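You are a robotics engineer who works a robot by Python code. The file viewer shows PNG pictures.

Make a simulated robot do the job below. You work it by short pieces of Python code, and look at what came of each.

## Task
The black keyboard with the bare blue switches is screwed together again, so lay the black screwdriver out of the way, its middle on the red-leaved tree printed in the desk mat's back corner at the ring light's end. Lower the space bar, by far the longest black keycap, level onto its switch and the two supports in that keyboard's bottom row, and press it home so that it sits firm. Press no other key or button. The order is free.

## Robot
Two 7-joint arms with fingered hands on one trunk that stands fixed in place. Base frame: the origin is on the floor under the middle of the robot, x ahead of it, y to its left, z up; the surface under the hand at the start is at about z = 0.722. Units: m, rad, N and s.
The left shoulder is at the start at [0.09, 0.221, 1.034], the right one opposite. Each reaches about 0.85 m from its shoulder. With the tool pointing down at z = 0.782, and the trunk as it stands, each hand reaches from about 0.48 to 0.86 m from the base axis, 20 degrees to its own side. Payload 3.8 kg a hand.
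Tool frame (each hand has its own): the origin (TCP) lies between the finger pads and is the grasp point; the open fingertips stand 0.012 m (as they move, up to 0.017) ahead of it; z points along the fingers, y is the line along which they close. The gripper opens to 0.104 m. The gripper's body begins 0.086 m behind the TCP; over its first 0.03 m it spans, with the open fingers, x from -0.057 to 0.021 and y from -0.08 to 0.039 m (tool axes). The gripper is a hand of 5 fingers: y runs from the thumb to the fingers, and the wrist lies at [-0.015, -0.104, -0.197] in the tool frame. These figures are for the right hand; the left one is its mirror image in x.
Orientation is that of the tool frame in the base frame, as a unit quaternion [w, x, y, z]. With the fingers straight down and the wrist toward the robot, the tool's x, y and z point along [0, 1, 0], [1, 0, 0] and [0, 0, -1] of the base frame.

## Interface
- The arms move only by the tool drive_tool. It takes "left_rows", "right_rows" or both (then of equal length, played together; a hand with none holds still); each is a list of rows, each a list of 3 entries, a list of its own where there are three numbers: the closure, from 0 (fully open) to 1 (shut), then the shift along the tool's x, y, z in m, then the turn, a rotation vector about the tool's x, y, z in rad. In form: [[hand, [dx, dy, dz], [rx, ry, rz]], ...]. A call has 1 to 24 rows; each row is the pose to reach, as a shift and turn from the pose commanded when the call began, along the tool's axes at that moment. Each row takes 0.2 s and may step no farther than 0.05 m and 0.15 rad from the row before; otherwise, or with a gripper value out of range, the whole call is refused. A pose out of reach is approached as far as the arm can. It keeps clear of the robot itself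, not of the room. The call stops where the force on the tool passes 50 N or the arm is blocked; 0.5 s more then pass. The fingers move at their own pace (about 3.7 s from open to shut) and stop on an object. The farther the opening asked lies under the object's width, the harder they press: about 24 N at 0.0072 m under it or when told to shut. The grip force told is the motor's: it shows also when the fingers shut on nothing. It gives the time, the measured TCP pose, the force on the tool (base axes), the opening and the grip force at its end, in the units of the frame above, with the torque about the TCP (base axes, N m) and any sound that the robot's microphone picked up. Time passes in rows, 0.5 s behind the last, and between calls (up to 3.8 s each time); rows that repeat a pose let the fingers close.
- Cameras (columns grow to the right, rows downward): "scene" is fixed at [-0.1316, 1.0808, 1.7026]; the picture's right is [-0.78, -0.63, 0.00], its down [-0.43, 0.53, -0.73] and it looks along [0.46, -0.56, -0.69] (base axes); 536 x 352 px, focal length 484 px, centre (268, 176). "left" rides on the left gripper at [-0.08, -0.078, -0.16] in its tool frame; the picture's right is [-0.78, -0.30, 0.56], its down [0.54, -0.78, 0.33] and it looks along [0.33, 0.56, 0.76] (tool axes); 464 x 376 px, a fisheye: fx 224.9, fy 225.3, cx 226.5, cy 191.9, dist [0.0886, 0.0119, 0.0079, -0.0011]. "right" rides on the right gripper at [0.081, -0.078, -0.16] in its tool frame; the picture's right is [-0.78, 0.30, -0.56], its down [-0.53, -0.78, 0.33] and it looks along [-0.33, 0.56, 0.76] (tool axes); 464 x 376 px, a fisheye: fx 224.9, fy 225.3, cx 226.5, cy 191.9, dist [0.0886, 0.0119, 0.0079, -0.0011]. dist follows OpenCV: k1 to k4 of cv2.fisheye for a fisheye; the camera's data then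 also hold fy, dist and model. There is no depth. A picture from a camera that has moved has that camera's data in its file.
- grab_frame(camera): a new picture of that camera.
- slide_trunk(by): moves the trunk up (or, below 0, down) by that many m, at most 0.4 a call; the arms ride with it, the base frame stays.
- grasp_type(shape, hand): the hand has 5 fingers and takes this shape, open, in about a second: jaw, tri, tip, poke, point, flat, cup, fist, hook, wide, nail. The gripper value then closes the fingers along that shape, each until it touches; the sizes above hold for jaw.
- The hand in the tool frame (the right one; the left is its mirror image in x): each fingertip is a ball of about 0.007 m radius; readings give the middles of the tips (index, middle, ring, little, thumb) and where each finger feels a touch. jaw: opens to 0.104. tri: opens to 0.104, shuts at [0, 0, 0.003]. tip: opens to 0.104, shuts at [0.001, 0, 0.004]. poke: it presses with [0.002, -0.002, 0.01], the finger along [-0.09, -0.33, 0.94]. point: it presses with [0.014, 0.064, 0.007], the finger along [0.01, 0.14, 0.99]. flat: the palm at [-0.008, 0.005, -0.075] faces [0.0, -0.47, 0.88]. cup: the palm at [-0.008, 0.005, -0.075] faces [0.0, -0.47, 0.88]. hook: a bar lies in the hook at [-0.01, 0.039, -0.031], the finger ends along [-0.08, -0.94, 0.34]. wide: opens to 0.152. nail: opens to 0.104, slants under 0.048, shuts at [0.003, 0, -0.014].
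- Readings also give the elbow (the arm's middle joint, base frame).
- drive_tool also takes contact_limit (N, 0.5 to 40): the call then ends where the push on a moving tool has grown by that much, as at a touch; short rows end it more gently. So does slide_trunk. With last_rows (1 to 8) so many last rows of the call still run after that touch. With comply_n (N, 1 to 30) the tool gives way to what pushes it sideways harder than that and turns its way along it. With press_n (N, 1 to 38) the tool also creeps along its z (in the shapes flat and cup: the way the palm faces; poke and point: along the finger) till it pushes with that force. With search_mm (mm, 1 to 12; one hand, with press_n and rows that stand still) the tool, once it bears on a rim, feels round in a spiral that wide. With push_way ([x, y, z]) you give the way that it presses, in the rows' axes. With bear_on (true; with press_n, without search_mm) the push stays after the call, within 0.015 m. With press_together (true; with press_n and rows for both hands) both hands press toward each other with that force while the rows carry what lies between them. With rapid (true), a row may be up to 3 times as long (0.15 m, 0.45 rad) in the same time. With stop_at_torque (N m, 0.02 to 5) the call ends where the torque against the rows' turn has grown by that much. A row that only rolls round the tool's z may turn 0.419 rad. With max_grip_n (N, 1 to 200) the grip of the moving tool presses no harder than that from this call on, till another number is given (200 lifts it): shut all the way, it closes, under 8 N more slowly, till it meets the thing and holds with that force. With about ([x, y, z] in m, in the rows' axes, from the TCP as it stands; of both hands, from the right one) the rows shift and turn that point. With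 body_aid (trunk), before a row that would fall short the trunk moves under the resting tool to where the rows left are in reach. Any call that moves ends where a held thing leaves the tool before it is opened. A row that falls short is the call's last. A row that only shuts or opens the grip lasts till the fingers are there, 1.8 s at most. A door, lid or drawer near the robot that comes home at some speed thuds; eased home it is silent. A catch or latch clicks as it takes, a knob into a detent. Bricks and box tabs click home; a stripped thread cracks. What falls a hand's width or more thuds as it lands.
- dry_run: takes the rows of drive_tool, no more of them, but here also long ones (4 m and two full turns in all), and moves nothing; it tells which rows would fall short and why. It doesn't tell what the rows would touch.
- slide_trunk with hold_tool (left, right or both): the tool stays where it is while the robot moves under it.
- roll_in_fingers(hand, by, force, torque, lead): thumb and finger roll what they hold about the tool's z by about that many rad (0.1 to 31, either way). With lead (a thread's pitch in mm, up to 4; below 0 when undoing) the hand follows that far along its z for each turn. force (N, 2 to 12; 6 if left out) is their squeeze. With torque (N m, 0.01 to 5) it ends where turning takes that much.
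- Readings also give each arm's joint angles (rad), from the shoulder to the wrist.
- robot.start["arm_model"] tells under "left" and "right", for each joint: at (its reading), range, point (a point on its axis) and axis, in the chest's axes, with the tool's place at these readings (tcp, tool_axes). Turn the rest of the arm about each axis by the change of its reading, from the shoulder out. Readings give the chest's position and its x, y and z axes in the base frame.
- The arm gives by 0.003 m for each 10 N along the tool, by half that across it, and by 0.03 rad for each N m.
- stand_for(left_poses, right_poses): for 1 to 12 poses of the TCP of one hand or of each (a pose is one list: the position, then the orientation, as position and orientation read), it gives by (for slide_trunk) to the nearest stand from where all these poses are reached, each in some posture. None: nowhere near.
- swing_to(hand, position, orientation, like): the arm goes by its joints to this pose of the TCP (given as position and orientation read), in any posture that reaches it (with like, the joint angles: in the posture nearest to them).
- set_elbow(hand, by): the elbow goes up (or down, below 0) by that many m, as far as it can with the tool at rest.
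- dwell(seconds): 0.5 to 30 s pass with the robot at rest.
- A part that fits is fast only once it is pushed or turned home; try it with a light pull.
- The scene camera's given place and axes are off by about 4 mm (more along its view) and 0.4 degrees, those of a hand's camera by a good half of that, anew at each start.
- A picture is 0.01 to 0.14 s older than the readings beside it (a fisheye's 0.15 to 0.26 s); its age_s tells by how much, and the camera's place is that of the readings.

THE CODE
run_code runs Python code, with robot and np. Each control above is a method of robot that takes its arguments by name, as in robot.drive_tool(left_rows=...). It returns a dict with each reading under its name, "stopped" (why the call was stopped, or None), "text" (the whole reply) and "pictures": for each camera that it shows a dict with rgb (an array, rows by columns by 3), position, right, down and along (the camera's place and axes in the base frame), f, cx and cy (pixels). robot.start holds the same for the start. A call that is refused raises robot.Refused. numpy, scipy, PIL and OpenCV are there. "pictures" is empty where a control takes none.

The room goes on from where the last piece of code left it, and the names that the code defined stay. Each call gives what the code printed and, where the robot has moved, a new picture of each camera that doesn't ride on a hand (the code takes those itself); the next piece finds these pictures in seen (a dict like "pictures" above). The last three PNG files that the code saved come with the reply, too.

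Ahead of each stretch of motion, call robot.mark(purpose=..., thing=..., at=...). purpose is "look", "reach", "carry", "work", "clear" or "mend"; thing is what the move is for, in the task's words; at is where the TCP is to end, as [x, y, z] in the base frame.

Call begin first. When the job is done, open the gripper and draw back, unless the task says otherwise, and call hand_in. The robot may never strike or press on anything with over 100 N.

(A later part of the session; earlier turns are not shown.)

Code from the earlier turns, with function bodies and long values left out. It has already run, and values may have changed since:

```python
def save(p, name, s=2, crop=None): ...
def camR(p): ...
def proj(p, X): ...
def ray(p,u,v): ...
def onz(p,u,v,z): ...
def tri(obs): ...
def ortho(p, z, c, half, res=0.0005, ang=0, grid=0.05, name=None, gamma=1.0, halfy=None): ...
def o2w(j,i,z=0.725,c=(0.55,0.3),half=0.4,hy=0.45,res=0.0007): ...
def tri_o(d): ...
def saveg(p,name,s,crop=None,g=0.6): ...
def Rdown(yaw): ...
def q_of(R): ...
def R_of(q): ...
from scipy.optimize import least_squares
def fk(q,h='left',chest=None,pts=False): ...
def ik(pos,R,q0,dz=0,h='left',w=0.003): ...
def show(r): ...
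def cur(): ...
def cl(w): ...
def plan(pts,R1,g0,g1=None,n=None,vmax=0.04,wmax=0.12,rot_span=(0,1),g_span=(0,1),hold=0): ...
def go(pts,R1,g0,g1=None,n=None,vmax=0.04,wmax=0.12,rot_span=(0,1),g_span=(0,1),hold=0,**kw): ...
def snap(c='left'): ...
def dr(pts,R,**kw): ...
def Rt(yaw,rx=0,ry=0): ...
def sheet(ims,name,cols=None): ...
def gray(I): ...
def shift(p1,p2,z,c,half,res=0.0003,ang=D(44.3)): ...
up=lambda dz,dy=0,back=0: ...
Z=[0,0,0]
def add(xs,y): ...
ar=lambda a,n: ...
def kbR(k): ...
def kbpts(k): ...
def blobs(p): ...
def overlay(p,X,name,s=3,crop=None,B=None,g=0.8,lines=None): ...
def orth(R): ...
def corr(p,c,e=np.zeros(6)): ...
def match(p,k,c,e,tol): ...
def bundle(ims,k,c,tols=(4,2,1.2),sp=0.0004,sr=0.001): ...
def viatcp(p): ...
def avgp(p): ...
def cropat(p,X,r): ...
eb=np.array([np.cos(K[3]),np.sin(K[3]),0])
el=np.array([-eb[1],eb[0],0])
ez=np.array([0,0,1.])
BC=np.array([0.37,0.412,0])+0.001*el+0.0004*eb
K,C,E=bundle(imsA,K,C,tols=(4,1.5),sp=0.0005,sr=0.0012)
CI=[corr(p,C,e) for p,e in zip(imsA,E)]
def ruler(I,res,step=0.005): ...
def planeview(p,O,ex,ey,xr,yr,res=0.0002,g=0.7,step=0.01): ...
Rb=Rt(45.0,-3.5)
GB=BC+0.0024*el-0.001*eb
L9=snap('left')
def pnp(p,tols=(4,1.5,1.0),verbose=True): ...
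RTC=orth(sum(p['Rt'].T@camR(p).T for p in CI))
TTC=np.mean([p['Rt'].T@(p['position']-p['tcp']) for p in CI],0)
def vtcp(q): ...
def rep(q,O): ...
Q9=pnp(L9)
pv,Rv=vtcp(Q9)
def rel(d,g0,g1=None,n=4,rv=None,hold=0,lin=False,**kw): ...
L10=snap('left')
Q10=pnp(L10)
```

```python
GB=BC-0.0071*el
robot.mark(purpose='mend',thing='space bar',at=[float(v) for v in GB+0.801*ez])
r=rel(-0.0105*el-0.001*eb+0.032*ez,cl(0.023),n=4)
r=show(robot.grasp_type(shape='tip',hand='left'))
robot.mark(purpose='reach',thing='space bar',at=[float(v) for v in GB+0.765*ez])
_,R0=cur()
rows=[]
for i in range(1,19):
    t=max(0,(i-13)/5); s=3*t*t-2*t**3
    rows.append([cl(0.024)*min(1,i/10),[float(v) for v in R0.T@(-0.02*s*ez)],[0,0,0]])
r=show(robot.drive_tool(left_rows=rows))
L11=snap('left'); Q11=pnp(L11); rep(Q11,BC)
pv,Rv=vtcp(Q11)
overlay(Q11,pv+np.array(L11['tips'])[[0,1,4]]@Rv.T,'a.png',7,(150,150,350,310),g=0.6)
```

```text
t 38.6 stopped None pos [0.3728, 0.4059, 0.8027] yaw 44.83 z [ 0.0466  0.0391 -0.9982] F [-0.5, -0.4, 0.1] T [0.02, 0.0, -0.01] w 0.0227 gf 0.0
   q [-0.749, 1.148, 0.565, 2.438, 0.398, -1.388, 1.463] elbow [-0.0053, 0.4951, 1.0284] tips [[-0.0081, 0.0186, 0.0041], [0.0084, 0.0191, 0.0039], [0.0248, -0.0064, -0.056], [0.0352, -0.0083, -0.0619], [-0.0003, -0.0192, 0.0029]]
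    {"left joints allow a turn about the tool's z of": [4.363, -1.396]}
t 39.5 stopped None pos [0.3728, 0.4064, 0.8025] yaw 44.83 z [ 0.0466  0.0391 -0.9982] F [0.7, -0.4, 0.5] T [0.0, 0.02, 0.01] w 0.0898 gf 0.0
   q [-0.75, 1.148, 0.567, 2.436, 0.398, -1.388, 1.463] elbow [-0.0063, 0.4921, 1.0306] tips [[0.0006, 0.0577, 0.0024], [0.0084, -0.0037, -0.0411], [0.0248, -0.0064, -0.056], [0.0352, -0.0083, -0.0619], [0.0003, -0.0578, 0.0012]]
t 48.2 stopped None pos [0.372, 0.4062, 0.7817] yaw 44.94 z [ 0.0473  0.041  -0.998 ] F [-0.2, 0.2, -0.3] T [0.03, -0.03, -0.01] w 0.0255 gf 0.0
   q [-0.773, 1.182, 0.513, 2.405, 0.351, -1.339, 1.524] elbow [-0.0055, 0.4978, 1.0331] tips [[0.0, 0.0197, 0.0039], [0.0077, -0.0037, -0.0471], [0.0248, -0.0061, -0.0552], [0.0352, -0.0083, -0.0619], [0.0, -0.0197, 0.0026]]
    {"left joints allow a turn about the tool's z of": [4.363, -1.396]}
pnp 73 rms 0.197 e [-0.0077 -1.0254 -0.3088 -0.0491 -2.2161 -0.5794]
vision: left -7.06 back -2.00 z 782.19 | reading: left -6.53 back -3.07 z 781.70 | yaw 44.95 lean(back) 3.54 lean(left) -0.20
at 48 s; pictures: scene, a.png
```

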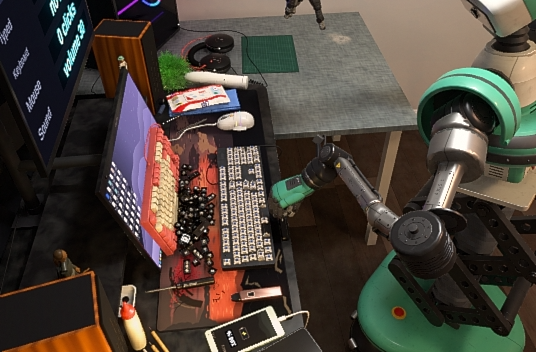

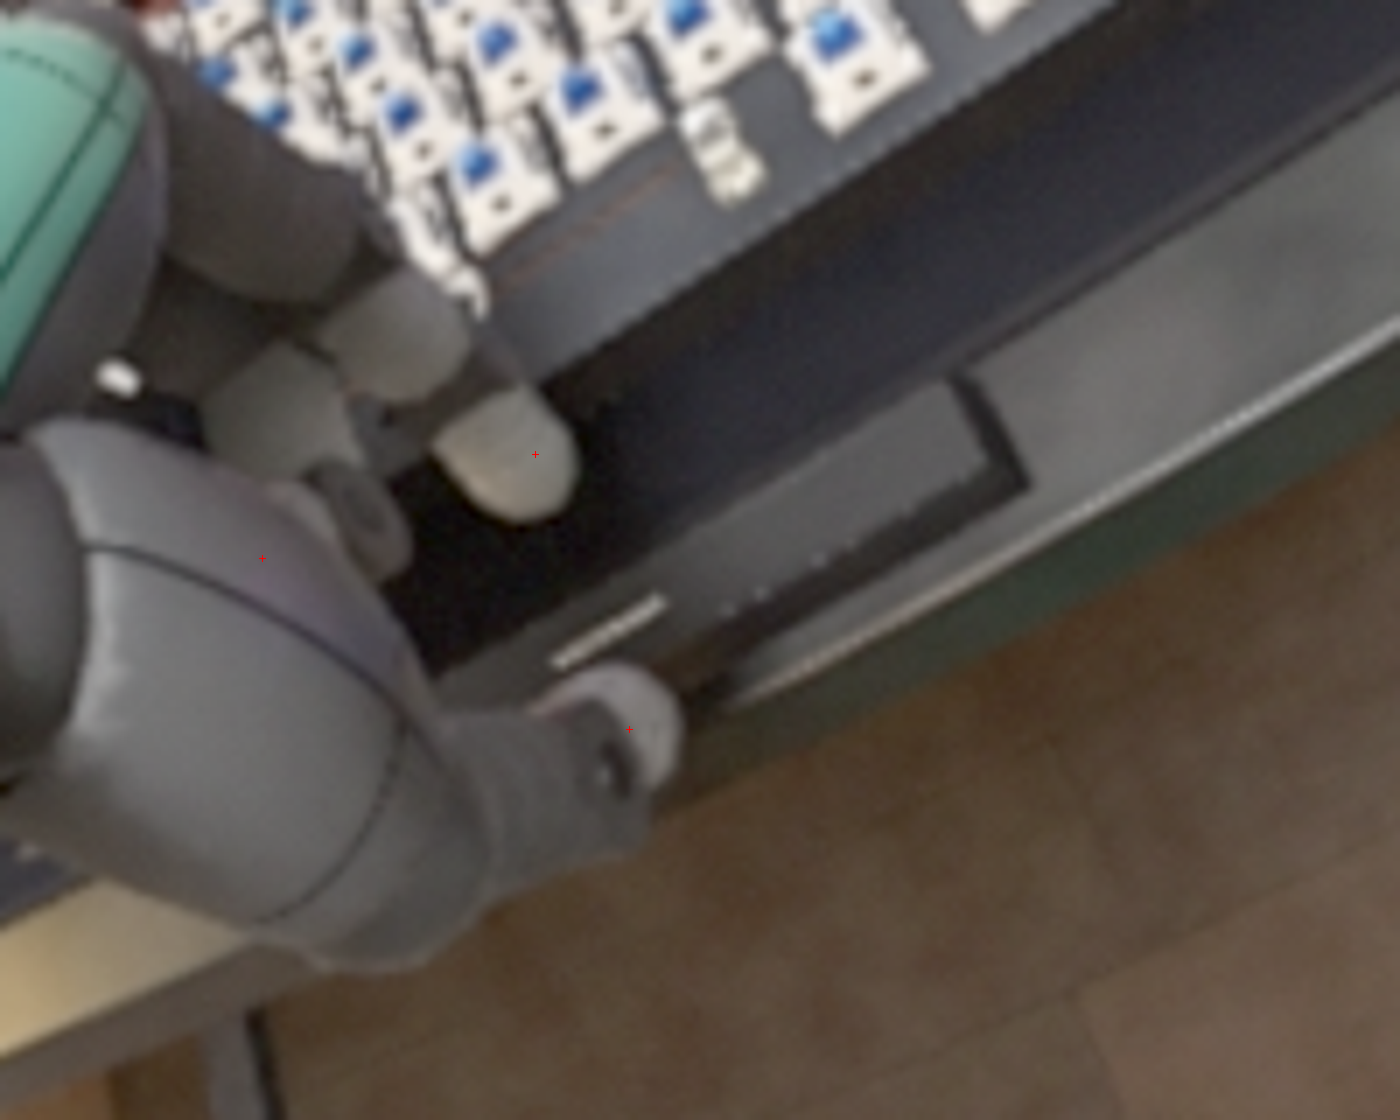

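```python
r=rel(-0.0005*el+0.0008*eb-0.019*ez,cl(0.024),cl(0.019),n=10,contact_limit=2)
L12=snap('left'); Q12=pnp(L12); rep(Q12,BC)
overlay(Q12,None,'a.png',7,(150,150,350,310),g=0.6)
```

```text
t 50.7 stopped stopped in row 9 (left hand): the force on the tool changed by as much as was asked; the commanded pose now lies on the row's line, as far along as the tool got pos [0.3744, 0.4059, 0.7664] yaw 44.94 z [ 0.0473  0.041  -0.998 ] F [0.2, 0.1, -0.1] T [0.02, -0.03, -0.02] w 0.0207 gf 0.1
   q [-0.75, 1.213, 0.44, 2.368, 0.318, -1.306, 1.571] elbow [0.0028, 0.4999, 1.035] tips [[-0.0006, 0.0164, 0.0041], [0.0087, -0.0035, -0.047], [0.0248, -0.0061, -0.0552], [0.0352, -0.0083, -0.0619], [0.0007, -0.0186, 0.0035]]
    {"left joints allow a turn about the tool's z of": [4.363, -0.349], 'stopped in row 9 (left hand)': "the force on the tool changed by as much as was asked; the commanded pose now lies on the row's line, as far along as the tool got"}
pnp 65 rms 0.207 e [ 0.6085 -0.8753  1.4089 -0.688  -2.5918 -1.7675]
vision: left -8.38 back 0.95 z 765.14 | reading: left -8.43 back -1.57 z 766.40 | yaw 44.92 lean(back) 3.44 lean(left) -0.26
at 51 s; pictures: scene, a.png
```

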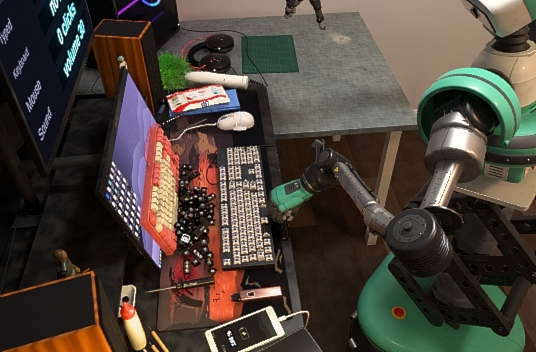

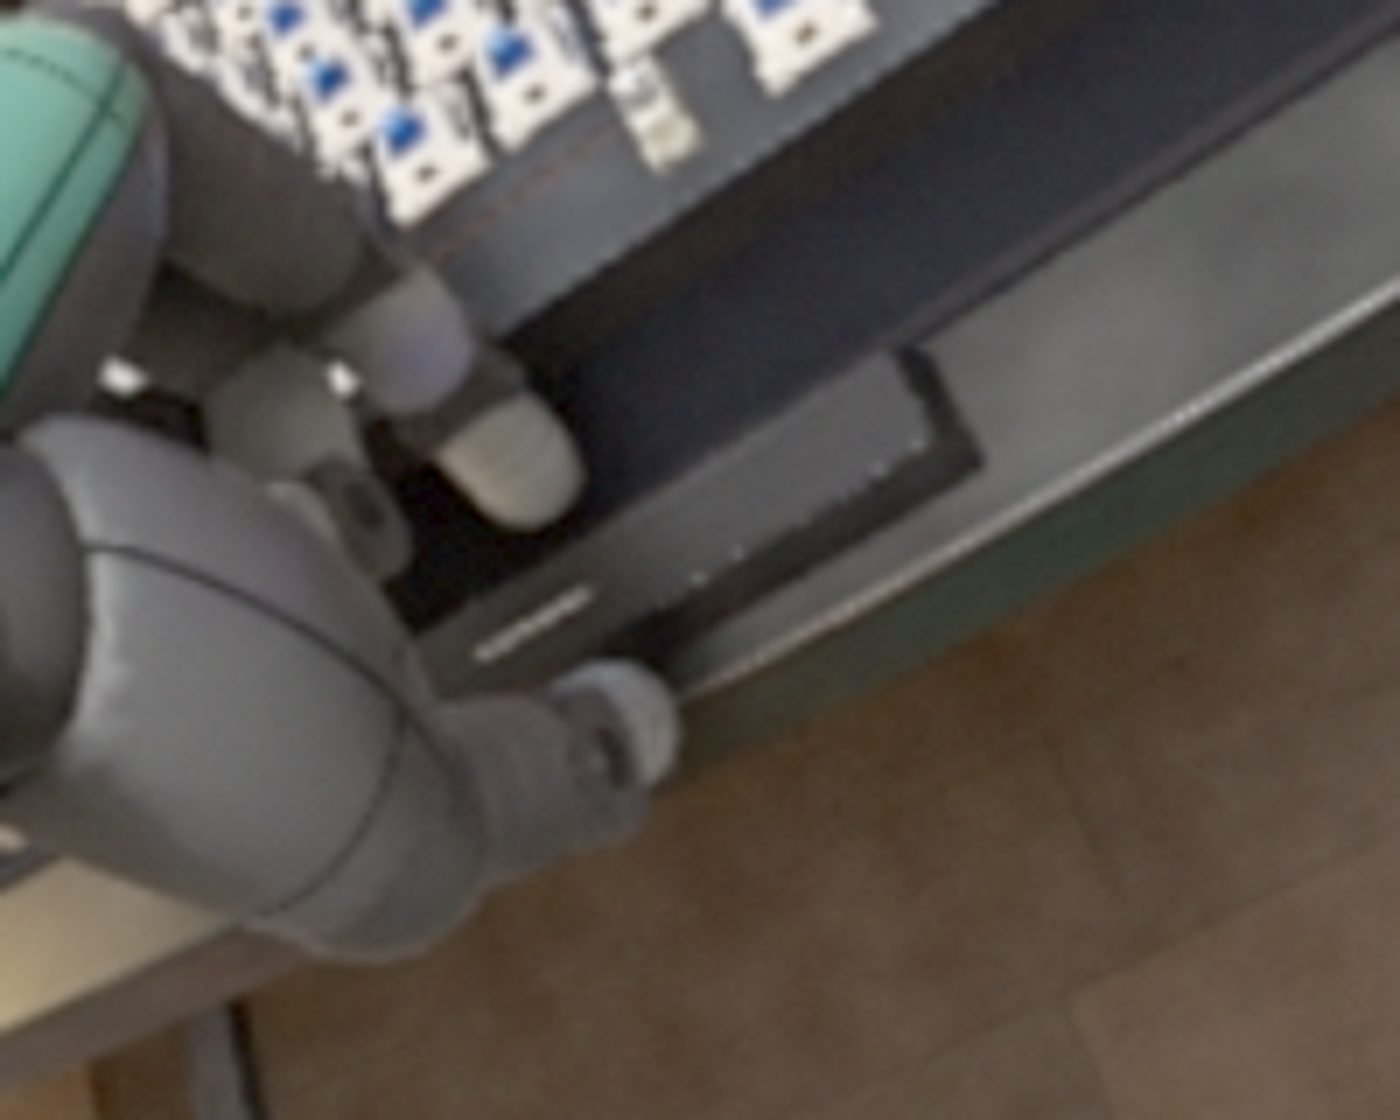

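```python
r=show(robot.drive_tool(left_rows=[[1,[0,0,0],[0,0,0]]]*5,max_grip_n=5))
L13=snap('left'); Q13=pnp(L13); rep(Q13,BC)
overlay(Q13,None,'a.png',7,(150,150,350,310),g=0.6)
sheet([ruler(ortho(p,z,BC,0.022,0.0001,K[3],grid=0,gamma=0.55,halfy=0.075),0.0001) for p,z in ((Q12,0.761),(Q13,0.761),(Q12,0.7515),(Q13,0.7515))],'b.png',1)
```

```text
t 52.5 stopped None pos [0.375, 0.4059, 0.768] yaw 44.68 z [ 0.0474  0.0409 -0.998 ] F [-0.6, 0.7, 5.2] T [0.0, -0.03, -0.02] w 0.009 gf 4.8
   q [-0.75, 1.21, 0.447, 2.372, 0.319, -1.309, 1.566] elbow [0.0028, 0.4999, 1.035] tips [[-0.0013, 0.0057, 0.0036], [0.0088, -0.0032, -0.0559], [0.0256, -0.006, -0.0631], [0.0358, -0.0072, -0.0693], [-0.0003, -0.0083, 0.0006]]
    {'left_mean force': [-0.13, 0.19, 2.82], 'left_touch': [[0.0001, 0.0054, 0.0079], None, None, None, [-0.0001, -0.0079, 0.0081]], 'right_mean force': [-0.09, -0.01, -0.07], "left joints allow a turn about the tool's z of": [4.363, -0.349]}
pnp 69 rms 0.227 e [ 0.3172 -0.4137 -0.2819 -0.7745 -1.7314 -0.2911]
vision: left -8.77 back -0.22 z 768.49 | reading: left -8.85 back -1.15 z 768.00 | yaw 44.89 lean(back) 3.61 lean(left) -0.22
at 53 s; pictures: scene, a.png, b.png
```

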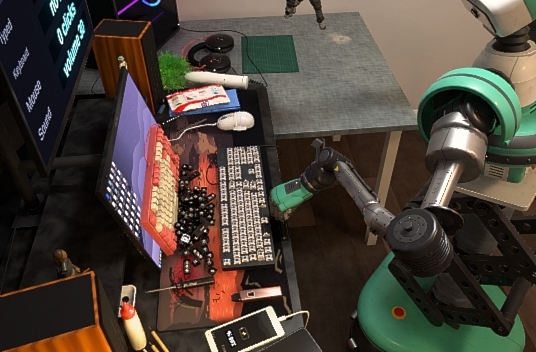

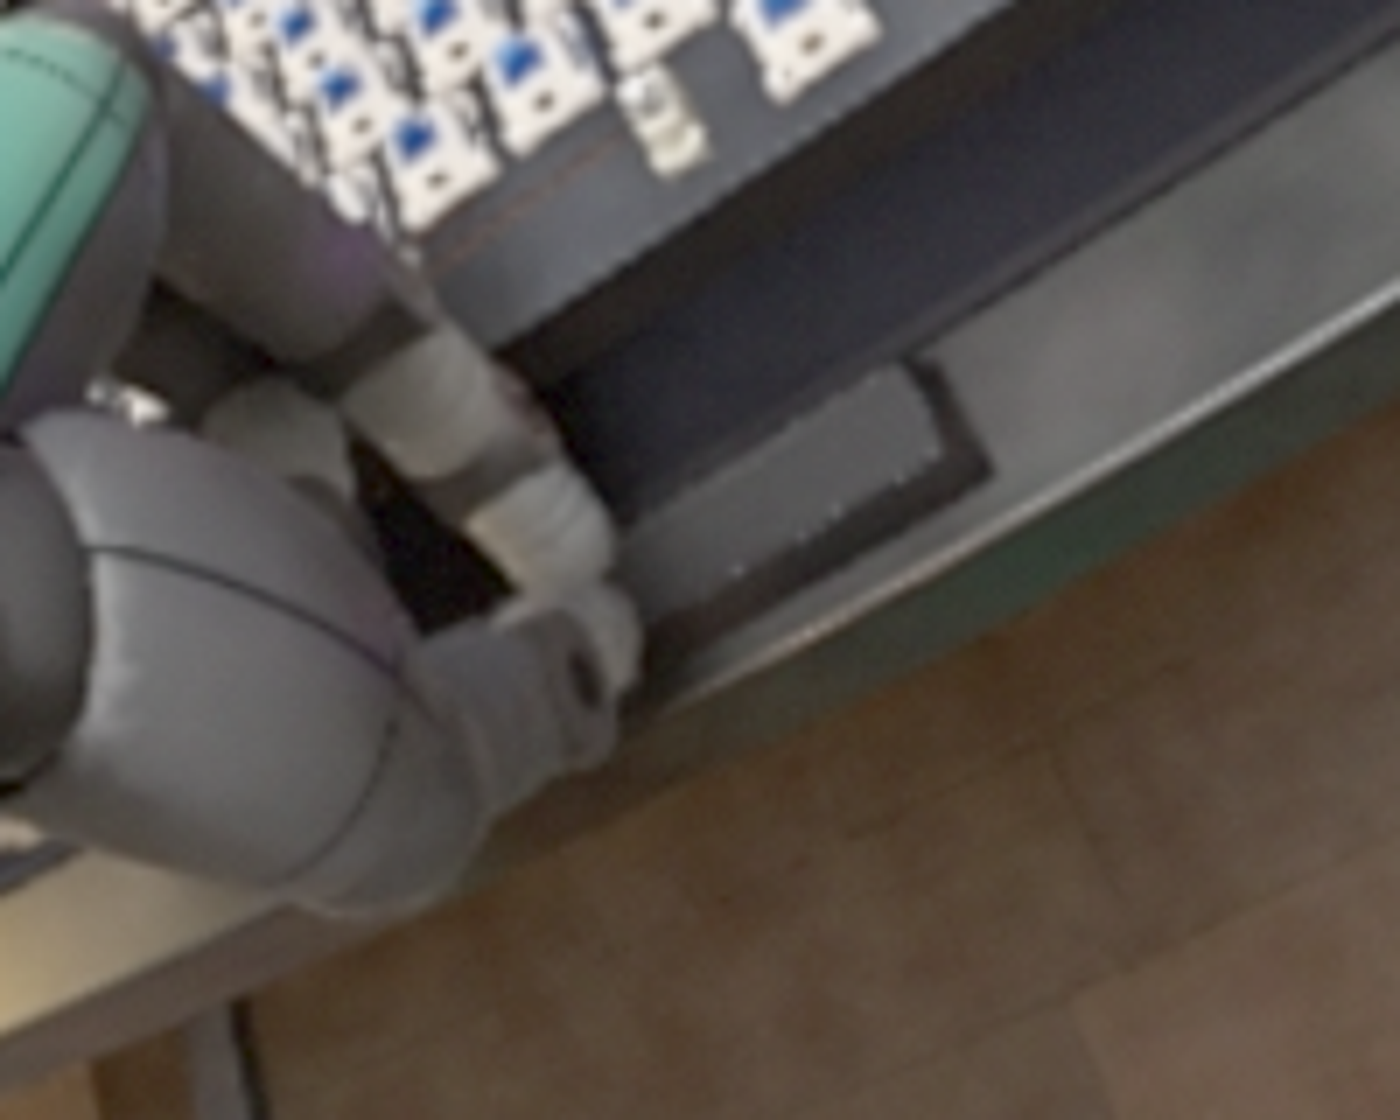

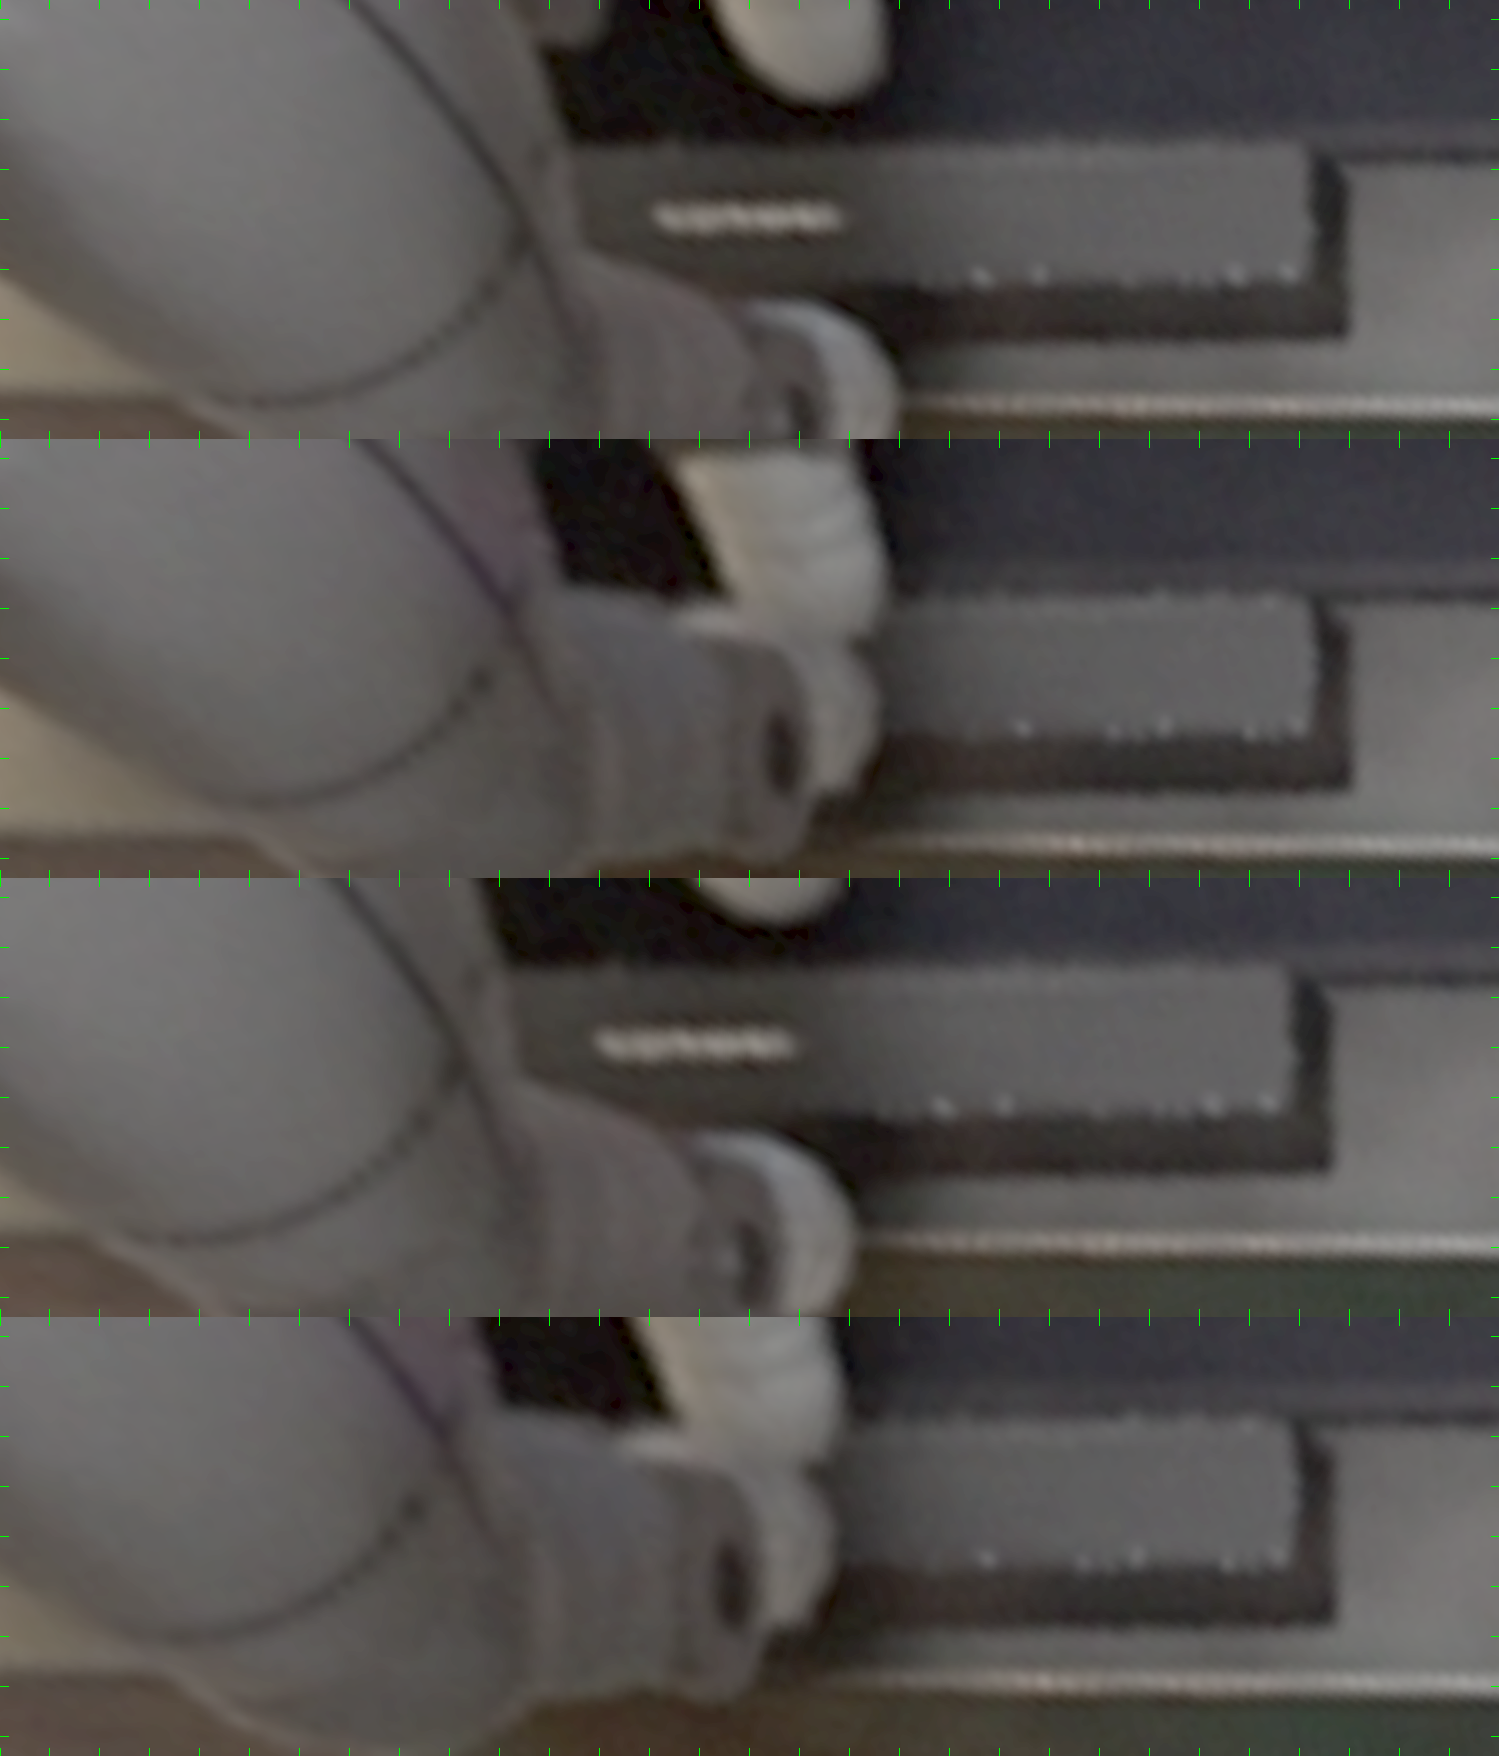

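```python
robot.mark(purpose='mend',thing='space bar',at=[float(v) for v in GB-0.001*eb+0.763*ez])
_,R0=cur()
T=lambda d:[float(v) for v in R0.T@np.array(d)]
rows=[[1,T(0.003*ez),Z],[cl(0.008),T(0.0045*ez),Z],[cl(0.014),T(0.005*ez+0.0003*el),Z],[cl(0.02),T(0.005*ez-0.0005*eb+0.0006*el),Z],[cl(0.02),T(0.004*ez-0.001*eb+0.001*el),Z],[cl(0.02),T(0.002*ez-0.001*eb+0.001*el),Z],[cl(0.02),T(0.0*ez-0.001*eb+0.001*el),Z]]
r=show(robot.drive_tool(left_rows=rows))
r=show(robot.drive_tool(left_rows=[[cl(0.02),Z,Z]]*5,press_n=3,push_way=T(-ez)))
L14=snap('left'); Q14=pnp(L14); rep(Q14,BC)
overlay(Q14,None,'a.png',7,(150,150,350,310),g=0.6)
sheet([ruler(ortho(p,z,BC,0.03,0.0001,K[3],grid=0,gamma=0.55,halfy=0.075),0.0001) for p,z in ((Q14,0.761),(Q14,0.7515))],'b.png',1)
for z in (0.752,0.753,0.754,0.755,0.756): print(z,shift(CI[8],CI[4],z,(0.292,0.526),0.014,res=0.0002),shift(CI[0],CI[5],z,(0.32,0.615),0.014,res=0.0002))
```

```text
t 54.8 stopped None pos [0.373, 0.4068, 0.7641] yaw 44.83 z [ 0.0484  0.0383 -0.9981] F [0.1, 0.4, -0.1] T [0.0, 0.01, 0.01] w 0.0202 gf 0.0
   q [-0.752, 1.203, 0.438, 2.37, 0.309, -1.306, 1.566] elbow [0.0046, 0.4983, 1.0323] tips [[0.0, 0.0167, 0.0038], [0.0087, -0.0045, -0.0468], [0.025, -0.0074, -0.056], [0.0351, -0.0077, -0.0615], [-0.0004, -0.0185, 0.0033]]
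    {"left joints allow a turn about the tool's z of": [4.363, -0.349]}
t 55.9 stopped None pos [0.3734, 0.4068, 0.7643] yaw 44.94 z [ 0.051   0.0394 -0.9979] F [-0.9, 1.3, 4.5] T [0.04, -0.04, 0.0] w 0.0203 gf 0.0
   q [-0.749, 1.204, 0.431, 2.37, 0.302, -1.306, 1.573] elbow [0.0046, 0.4983, 1.0323] tips [[0.0, 0.0167, 0.0038], [0.0087, -0.0045, -0.0468], [0.025, -0.0074, -0.056], [0.0351, -0.0077, -0.0615], [-0.0004, -0.0185, 0.0033]]
    {'left_mean force': [-0.39, 0.25, 2.58], 'left_touch': [[-0.0032, 0.0192, 0.0121], None, None, None, None], 'right_mean force': [-0.18, -0.23, 0.06], "left joints allow a turn about the tool's z of": [4.363, -0.349]}
pnp 68 rms 0.217 e [ 0.8728  0.2029 -0.0421 -0.314  -1.1403 -1.6665]
vision: left -7.41 back -1.77 z 764.38 | reading: left -7.09 back -1.65 z 764.30 | yaw 44.99 lean(back) 3.73 lean(left) -0.29
0.752 (array([1.9, 3.3]), 0.71) (array([3.1, 1.7]), 0.95)
0.753 (array([0.7, 2.5]), 0.72) (array([2.1, 0.9]), 0.95)
0.754 (array([-0.5,  1.7]), 0.73) (array([1.3, 0.3]), 0.95)
0.755 (array([-1.7,  0.9]), 0.73) (array([ 0.3, -0.5]), 0.95)
0.756 (array([-2.9,  0.1]), 0.73) (array([-0.5, -1.3]), 0.95)
at 56 s; pictures: scene, a.png, b.png
```

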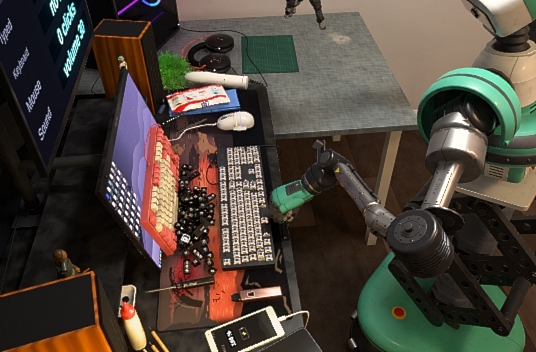

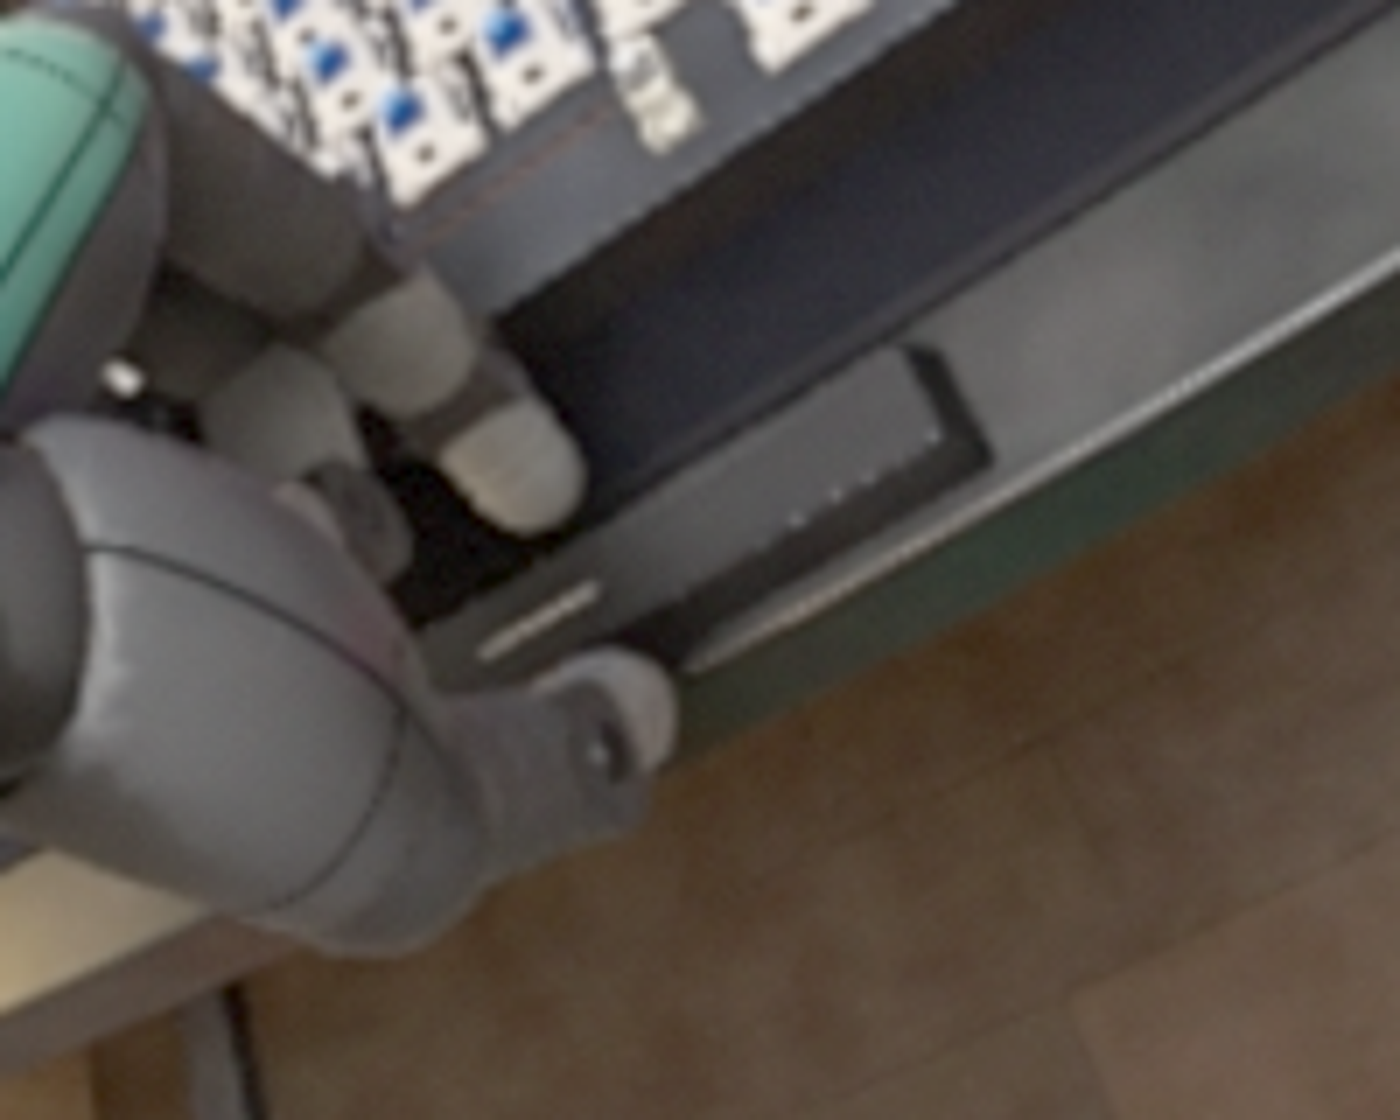

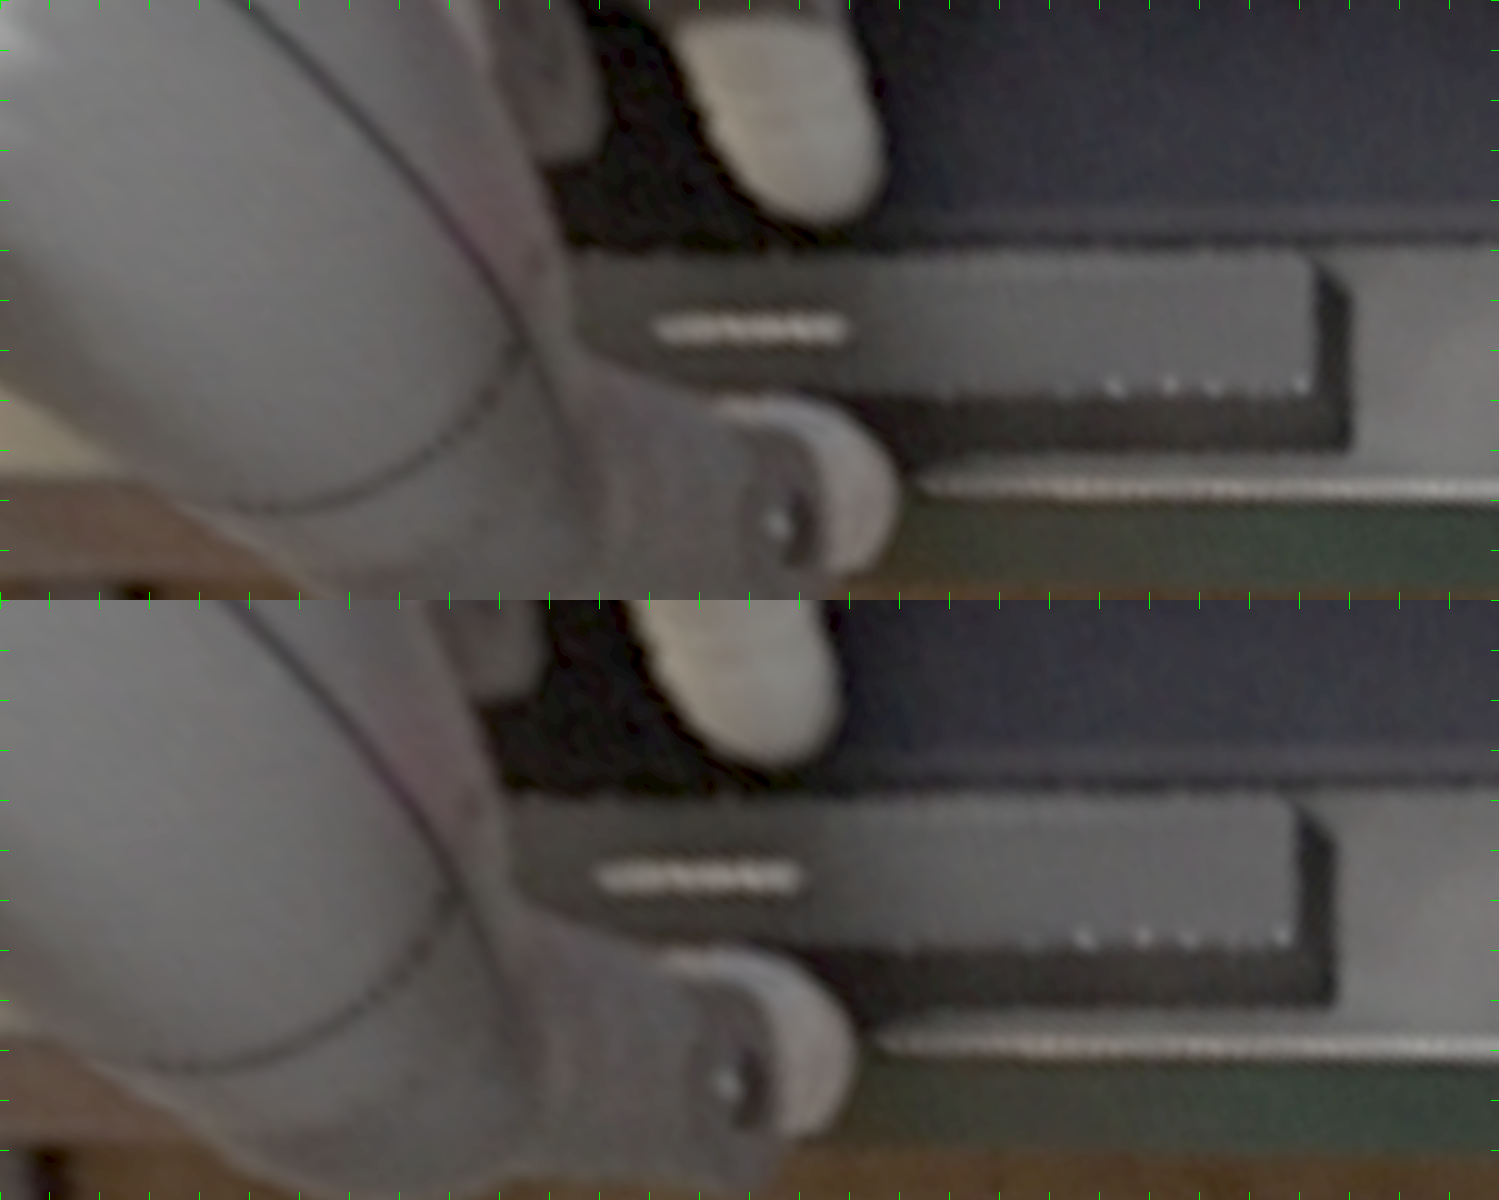

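```python
_,R0=cur()
robot.mark(purpose='reach',thing='space bar',at=[float(v) for v in cur()[0]])
r=show(robot.drive_tool(left_rows=[[cl(0.008),Z,Z]]*5,press_n=2.5,push_way=T(-ez),max_grip_n=4))
L15=snap('left'); Q15=pnp(L15); rep(Q15,BC)
overlay(Q15,None,'a.png',7,(150,150,350,310),g=0.6)
sheet([ruler(ortho(p,z,BC,0.03,0.0001,K[3],grid=0,gamma=0.55,halfy=0.075),0.0001) for p,z in ((Q15,0.761),(Q15,0.7515))],'b.png',1)
```

```text
t 57.5 stopped None pos [0.3736, 0.4064, 0.7648] yaw 44.94 z [ 0.0484  0.0384 -0.9981] F [-0.1, -0.3, 1.4] T [0.01, 0.0, 0.02] w 0.0106 gf 4.0
   q [-0.747, 1.204, 0.433, 2.37, 0.309, -1.307, 1.567] elbow [0.0033, 0.4993, 1.0313] tips [[-0.0008, 0.0124, 0.0047], [0.008, -0.0034, -0.0552], [0.0244, -0.0064, -0.0619], [0.0356, -0.0065, -0.0668], [-0.0001, -0.0123, 0.0028]]
    {'left_mean force': [-0.21, 0.19, 2.27], 'left_touch': [[-0.0016, 0.0085, 0.0055], None, None, None, [-0.0007, -0.0062, 0.005]], 'right_mean force': [0.23, -0.17, -0.17], "left joints allow a turn about the tool's z of": [4.363, -0.349]}
pnp 67 rms 0.2 e [ 0.0539 -0.4251 -0.72    0.4429 -0.1654 -0.924 ]
vision: left -7.83 back -1.70 z 764.76 | reading: left -7.51 back -1.79 z 764.80 | yaw 44.96 lean(back) 3.56 lean(left) -0.23
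at 58 s; pictures: scene, a.png, b.png
```

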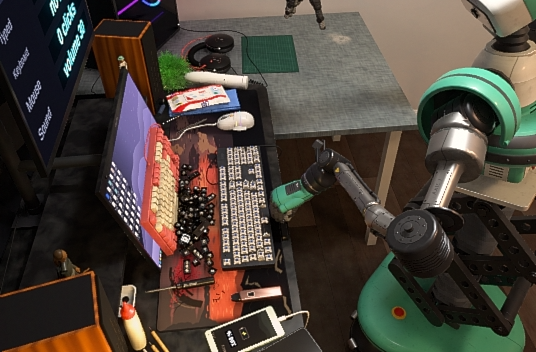

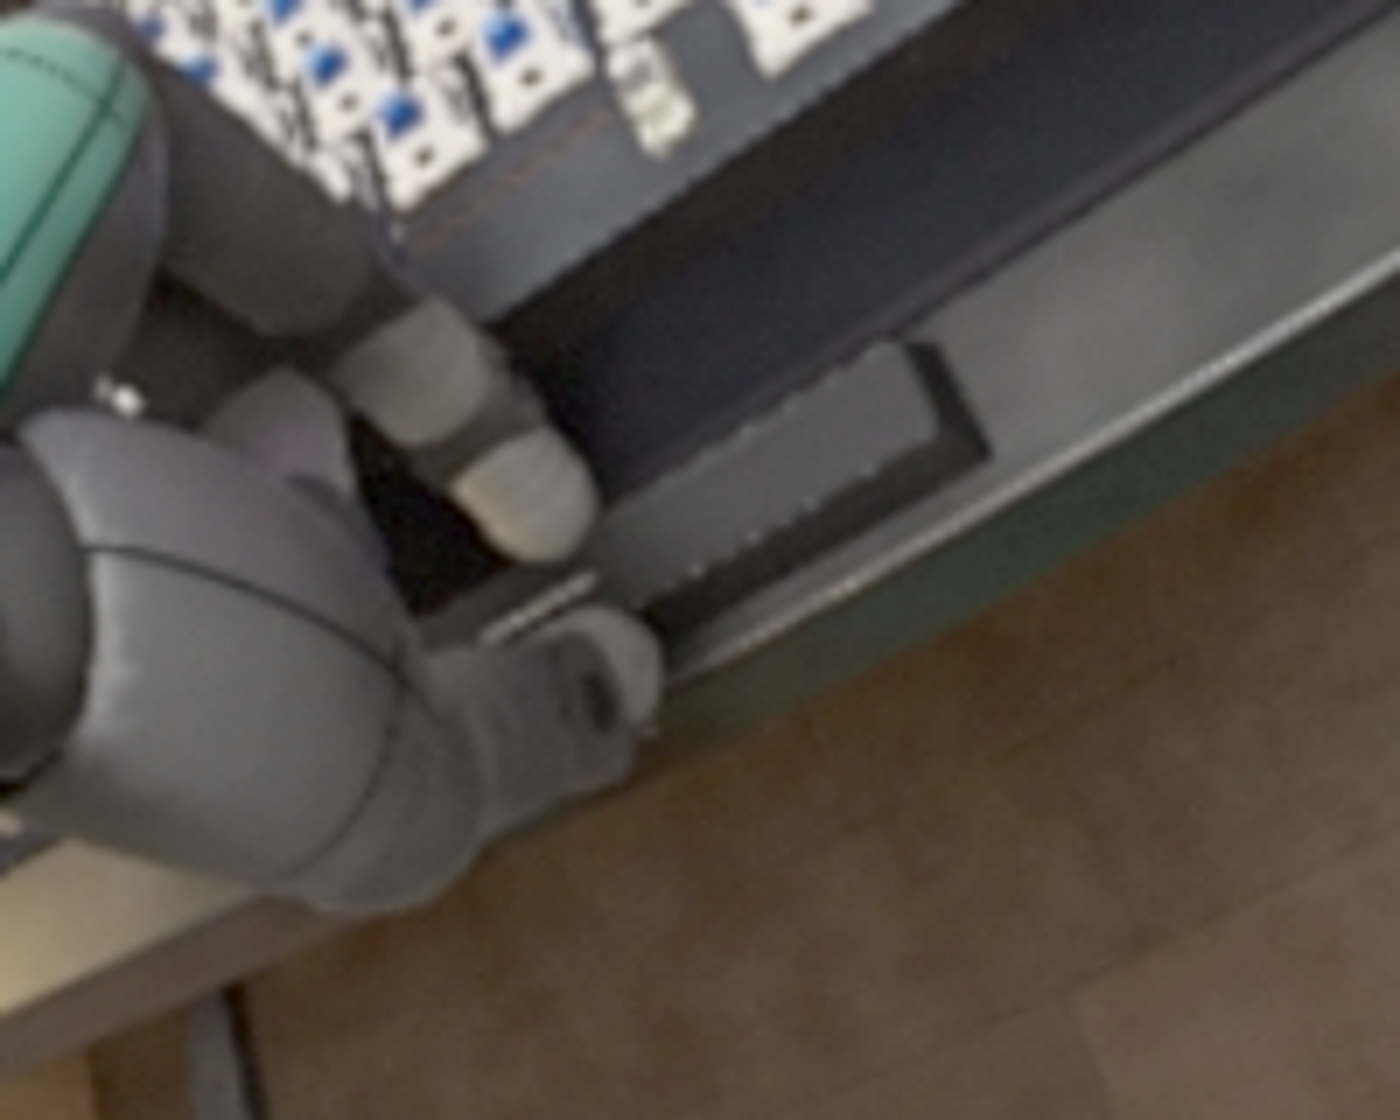

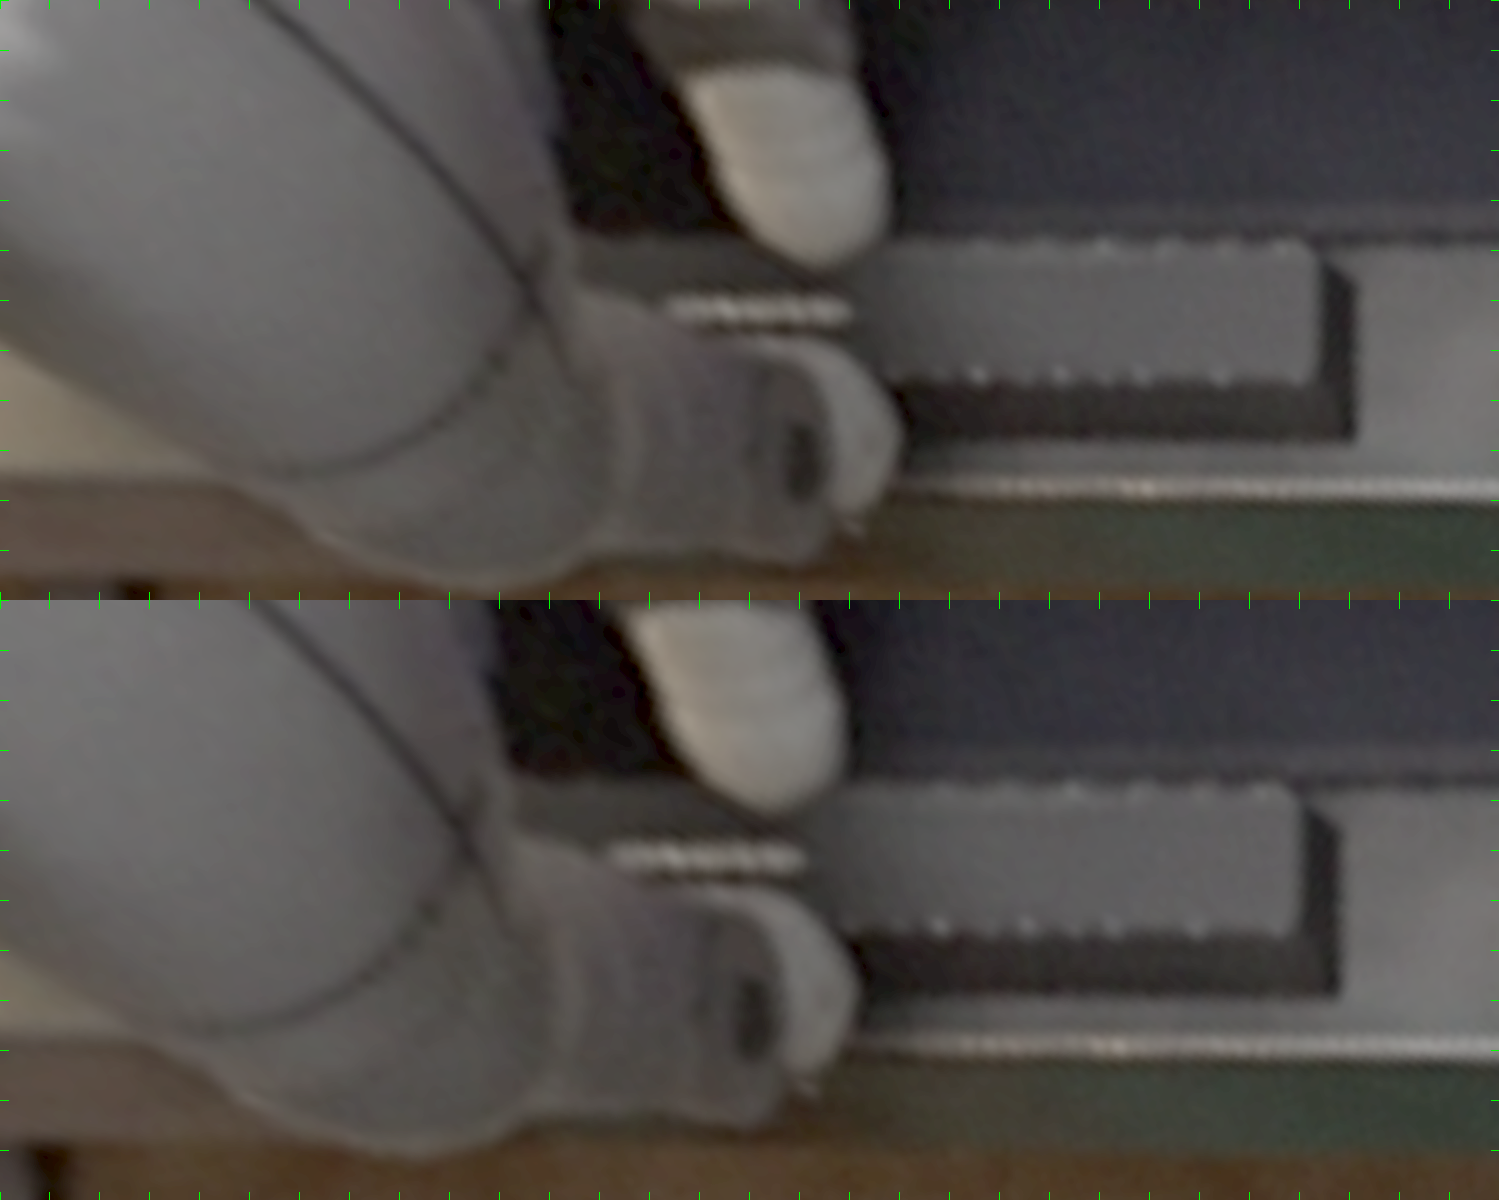

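```python
GC=cl(0.008)
robot.mark(purpose='carry',thing='space bar',at=[float(v) for v in K[:3]-0.007*el+0.014*ez])
r=rel(0.011*ez+0.002*eb,GC,n=5)
L16=snap('left'); Q16=pnp(L16); rep(Q16,BC)
def ascam(p,q):  # picture p seen from the camera place of q
    o=dict(q); o['rgb']=p['rgb']; return o
overlay(Q16,None,'a.png',7,(150,150,350,310),g=0.6)
sheet([ruler(ortho(p,0.761,BC,0.03,0.0001,K[3],grid=0,gamma=0.55,halfy=0.075),0.0001) for p in (Q15,ascam(L16,Q15))],'b.png',1)
```

```text
t 58.7 stopped stopped in row 5 (left hand): the held thing left the tool; the commanded pose is now the measured one pos [0.374, 0.4063, 0.7748] yaw 44.83 z [ 0.0458  0.0372 -0.9983] F [0.5, -0.5, -0.9] T [0.0, 0.02, 0.0] w 0.0069 gf 0.0
   q [-0.749, 1.185, 0.475, 2.384, 0.337, -1.325, 1.531] elbow [-0.002, 0.4961, 1.0313] tips [[-0.0007, 0.0094, 0.0036], [0.0095, -0.0036, -0.0529], [0.0248, -0.0055, -0.0613], [0.0371, -0.0066, -0.0662], [-0.0001, -0.0091, 0.0024]]
    {"left joints allow a turn about the tool's z of": [4.363, -1.571], 'stopped in row 5 (left hand)': 'the held thing left the tool; the commanded pose is now the measured one'}
pnp 70 rms 0.188 e [ 0.857   0.1889  0.6422 -0.8587 -1.4733 -0.3485]
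vision: left -8.14 back -0.32 z 773.94 | reading: left -7.86 back -1.58 z 774.80 | yaw 44.93 lean(back) 3.44 lean(left) -0.22
at 59 s; pictures: scene, a.png, b.png
```

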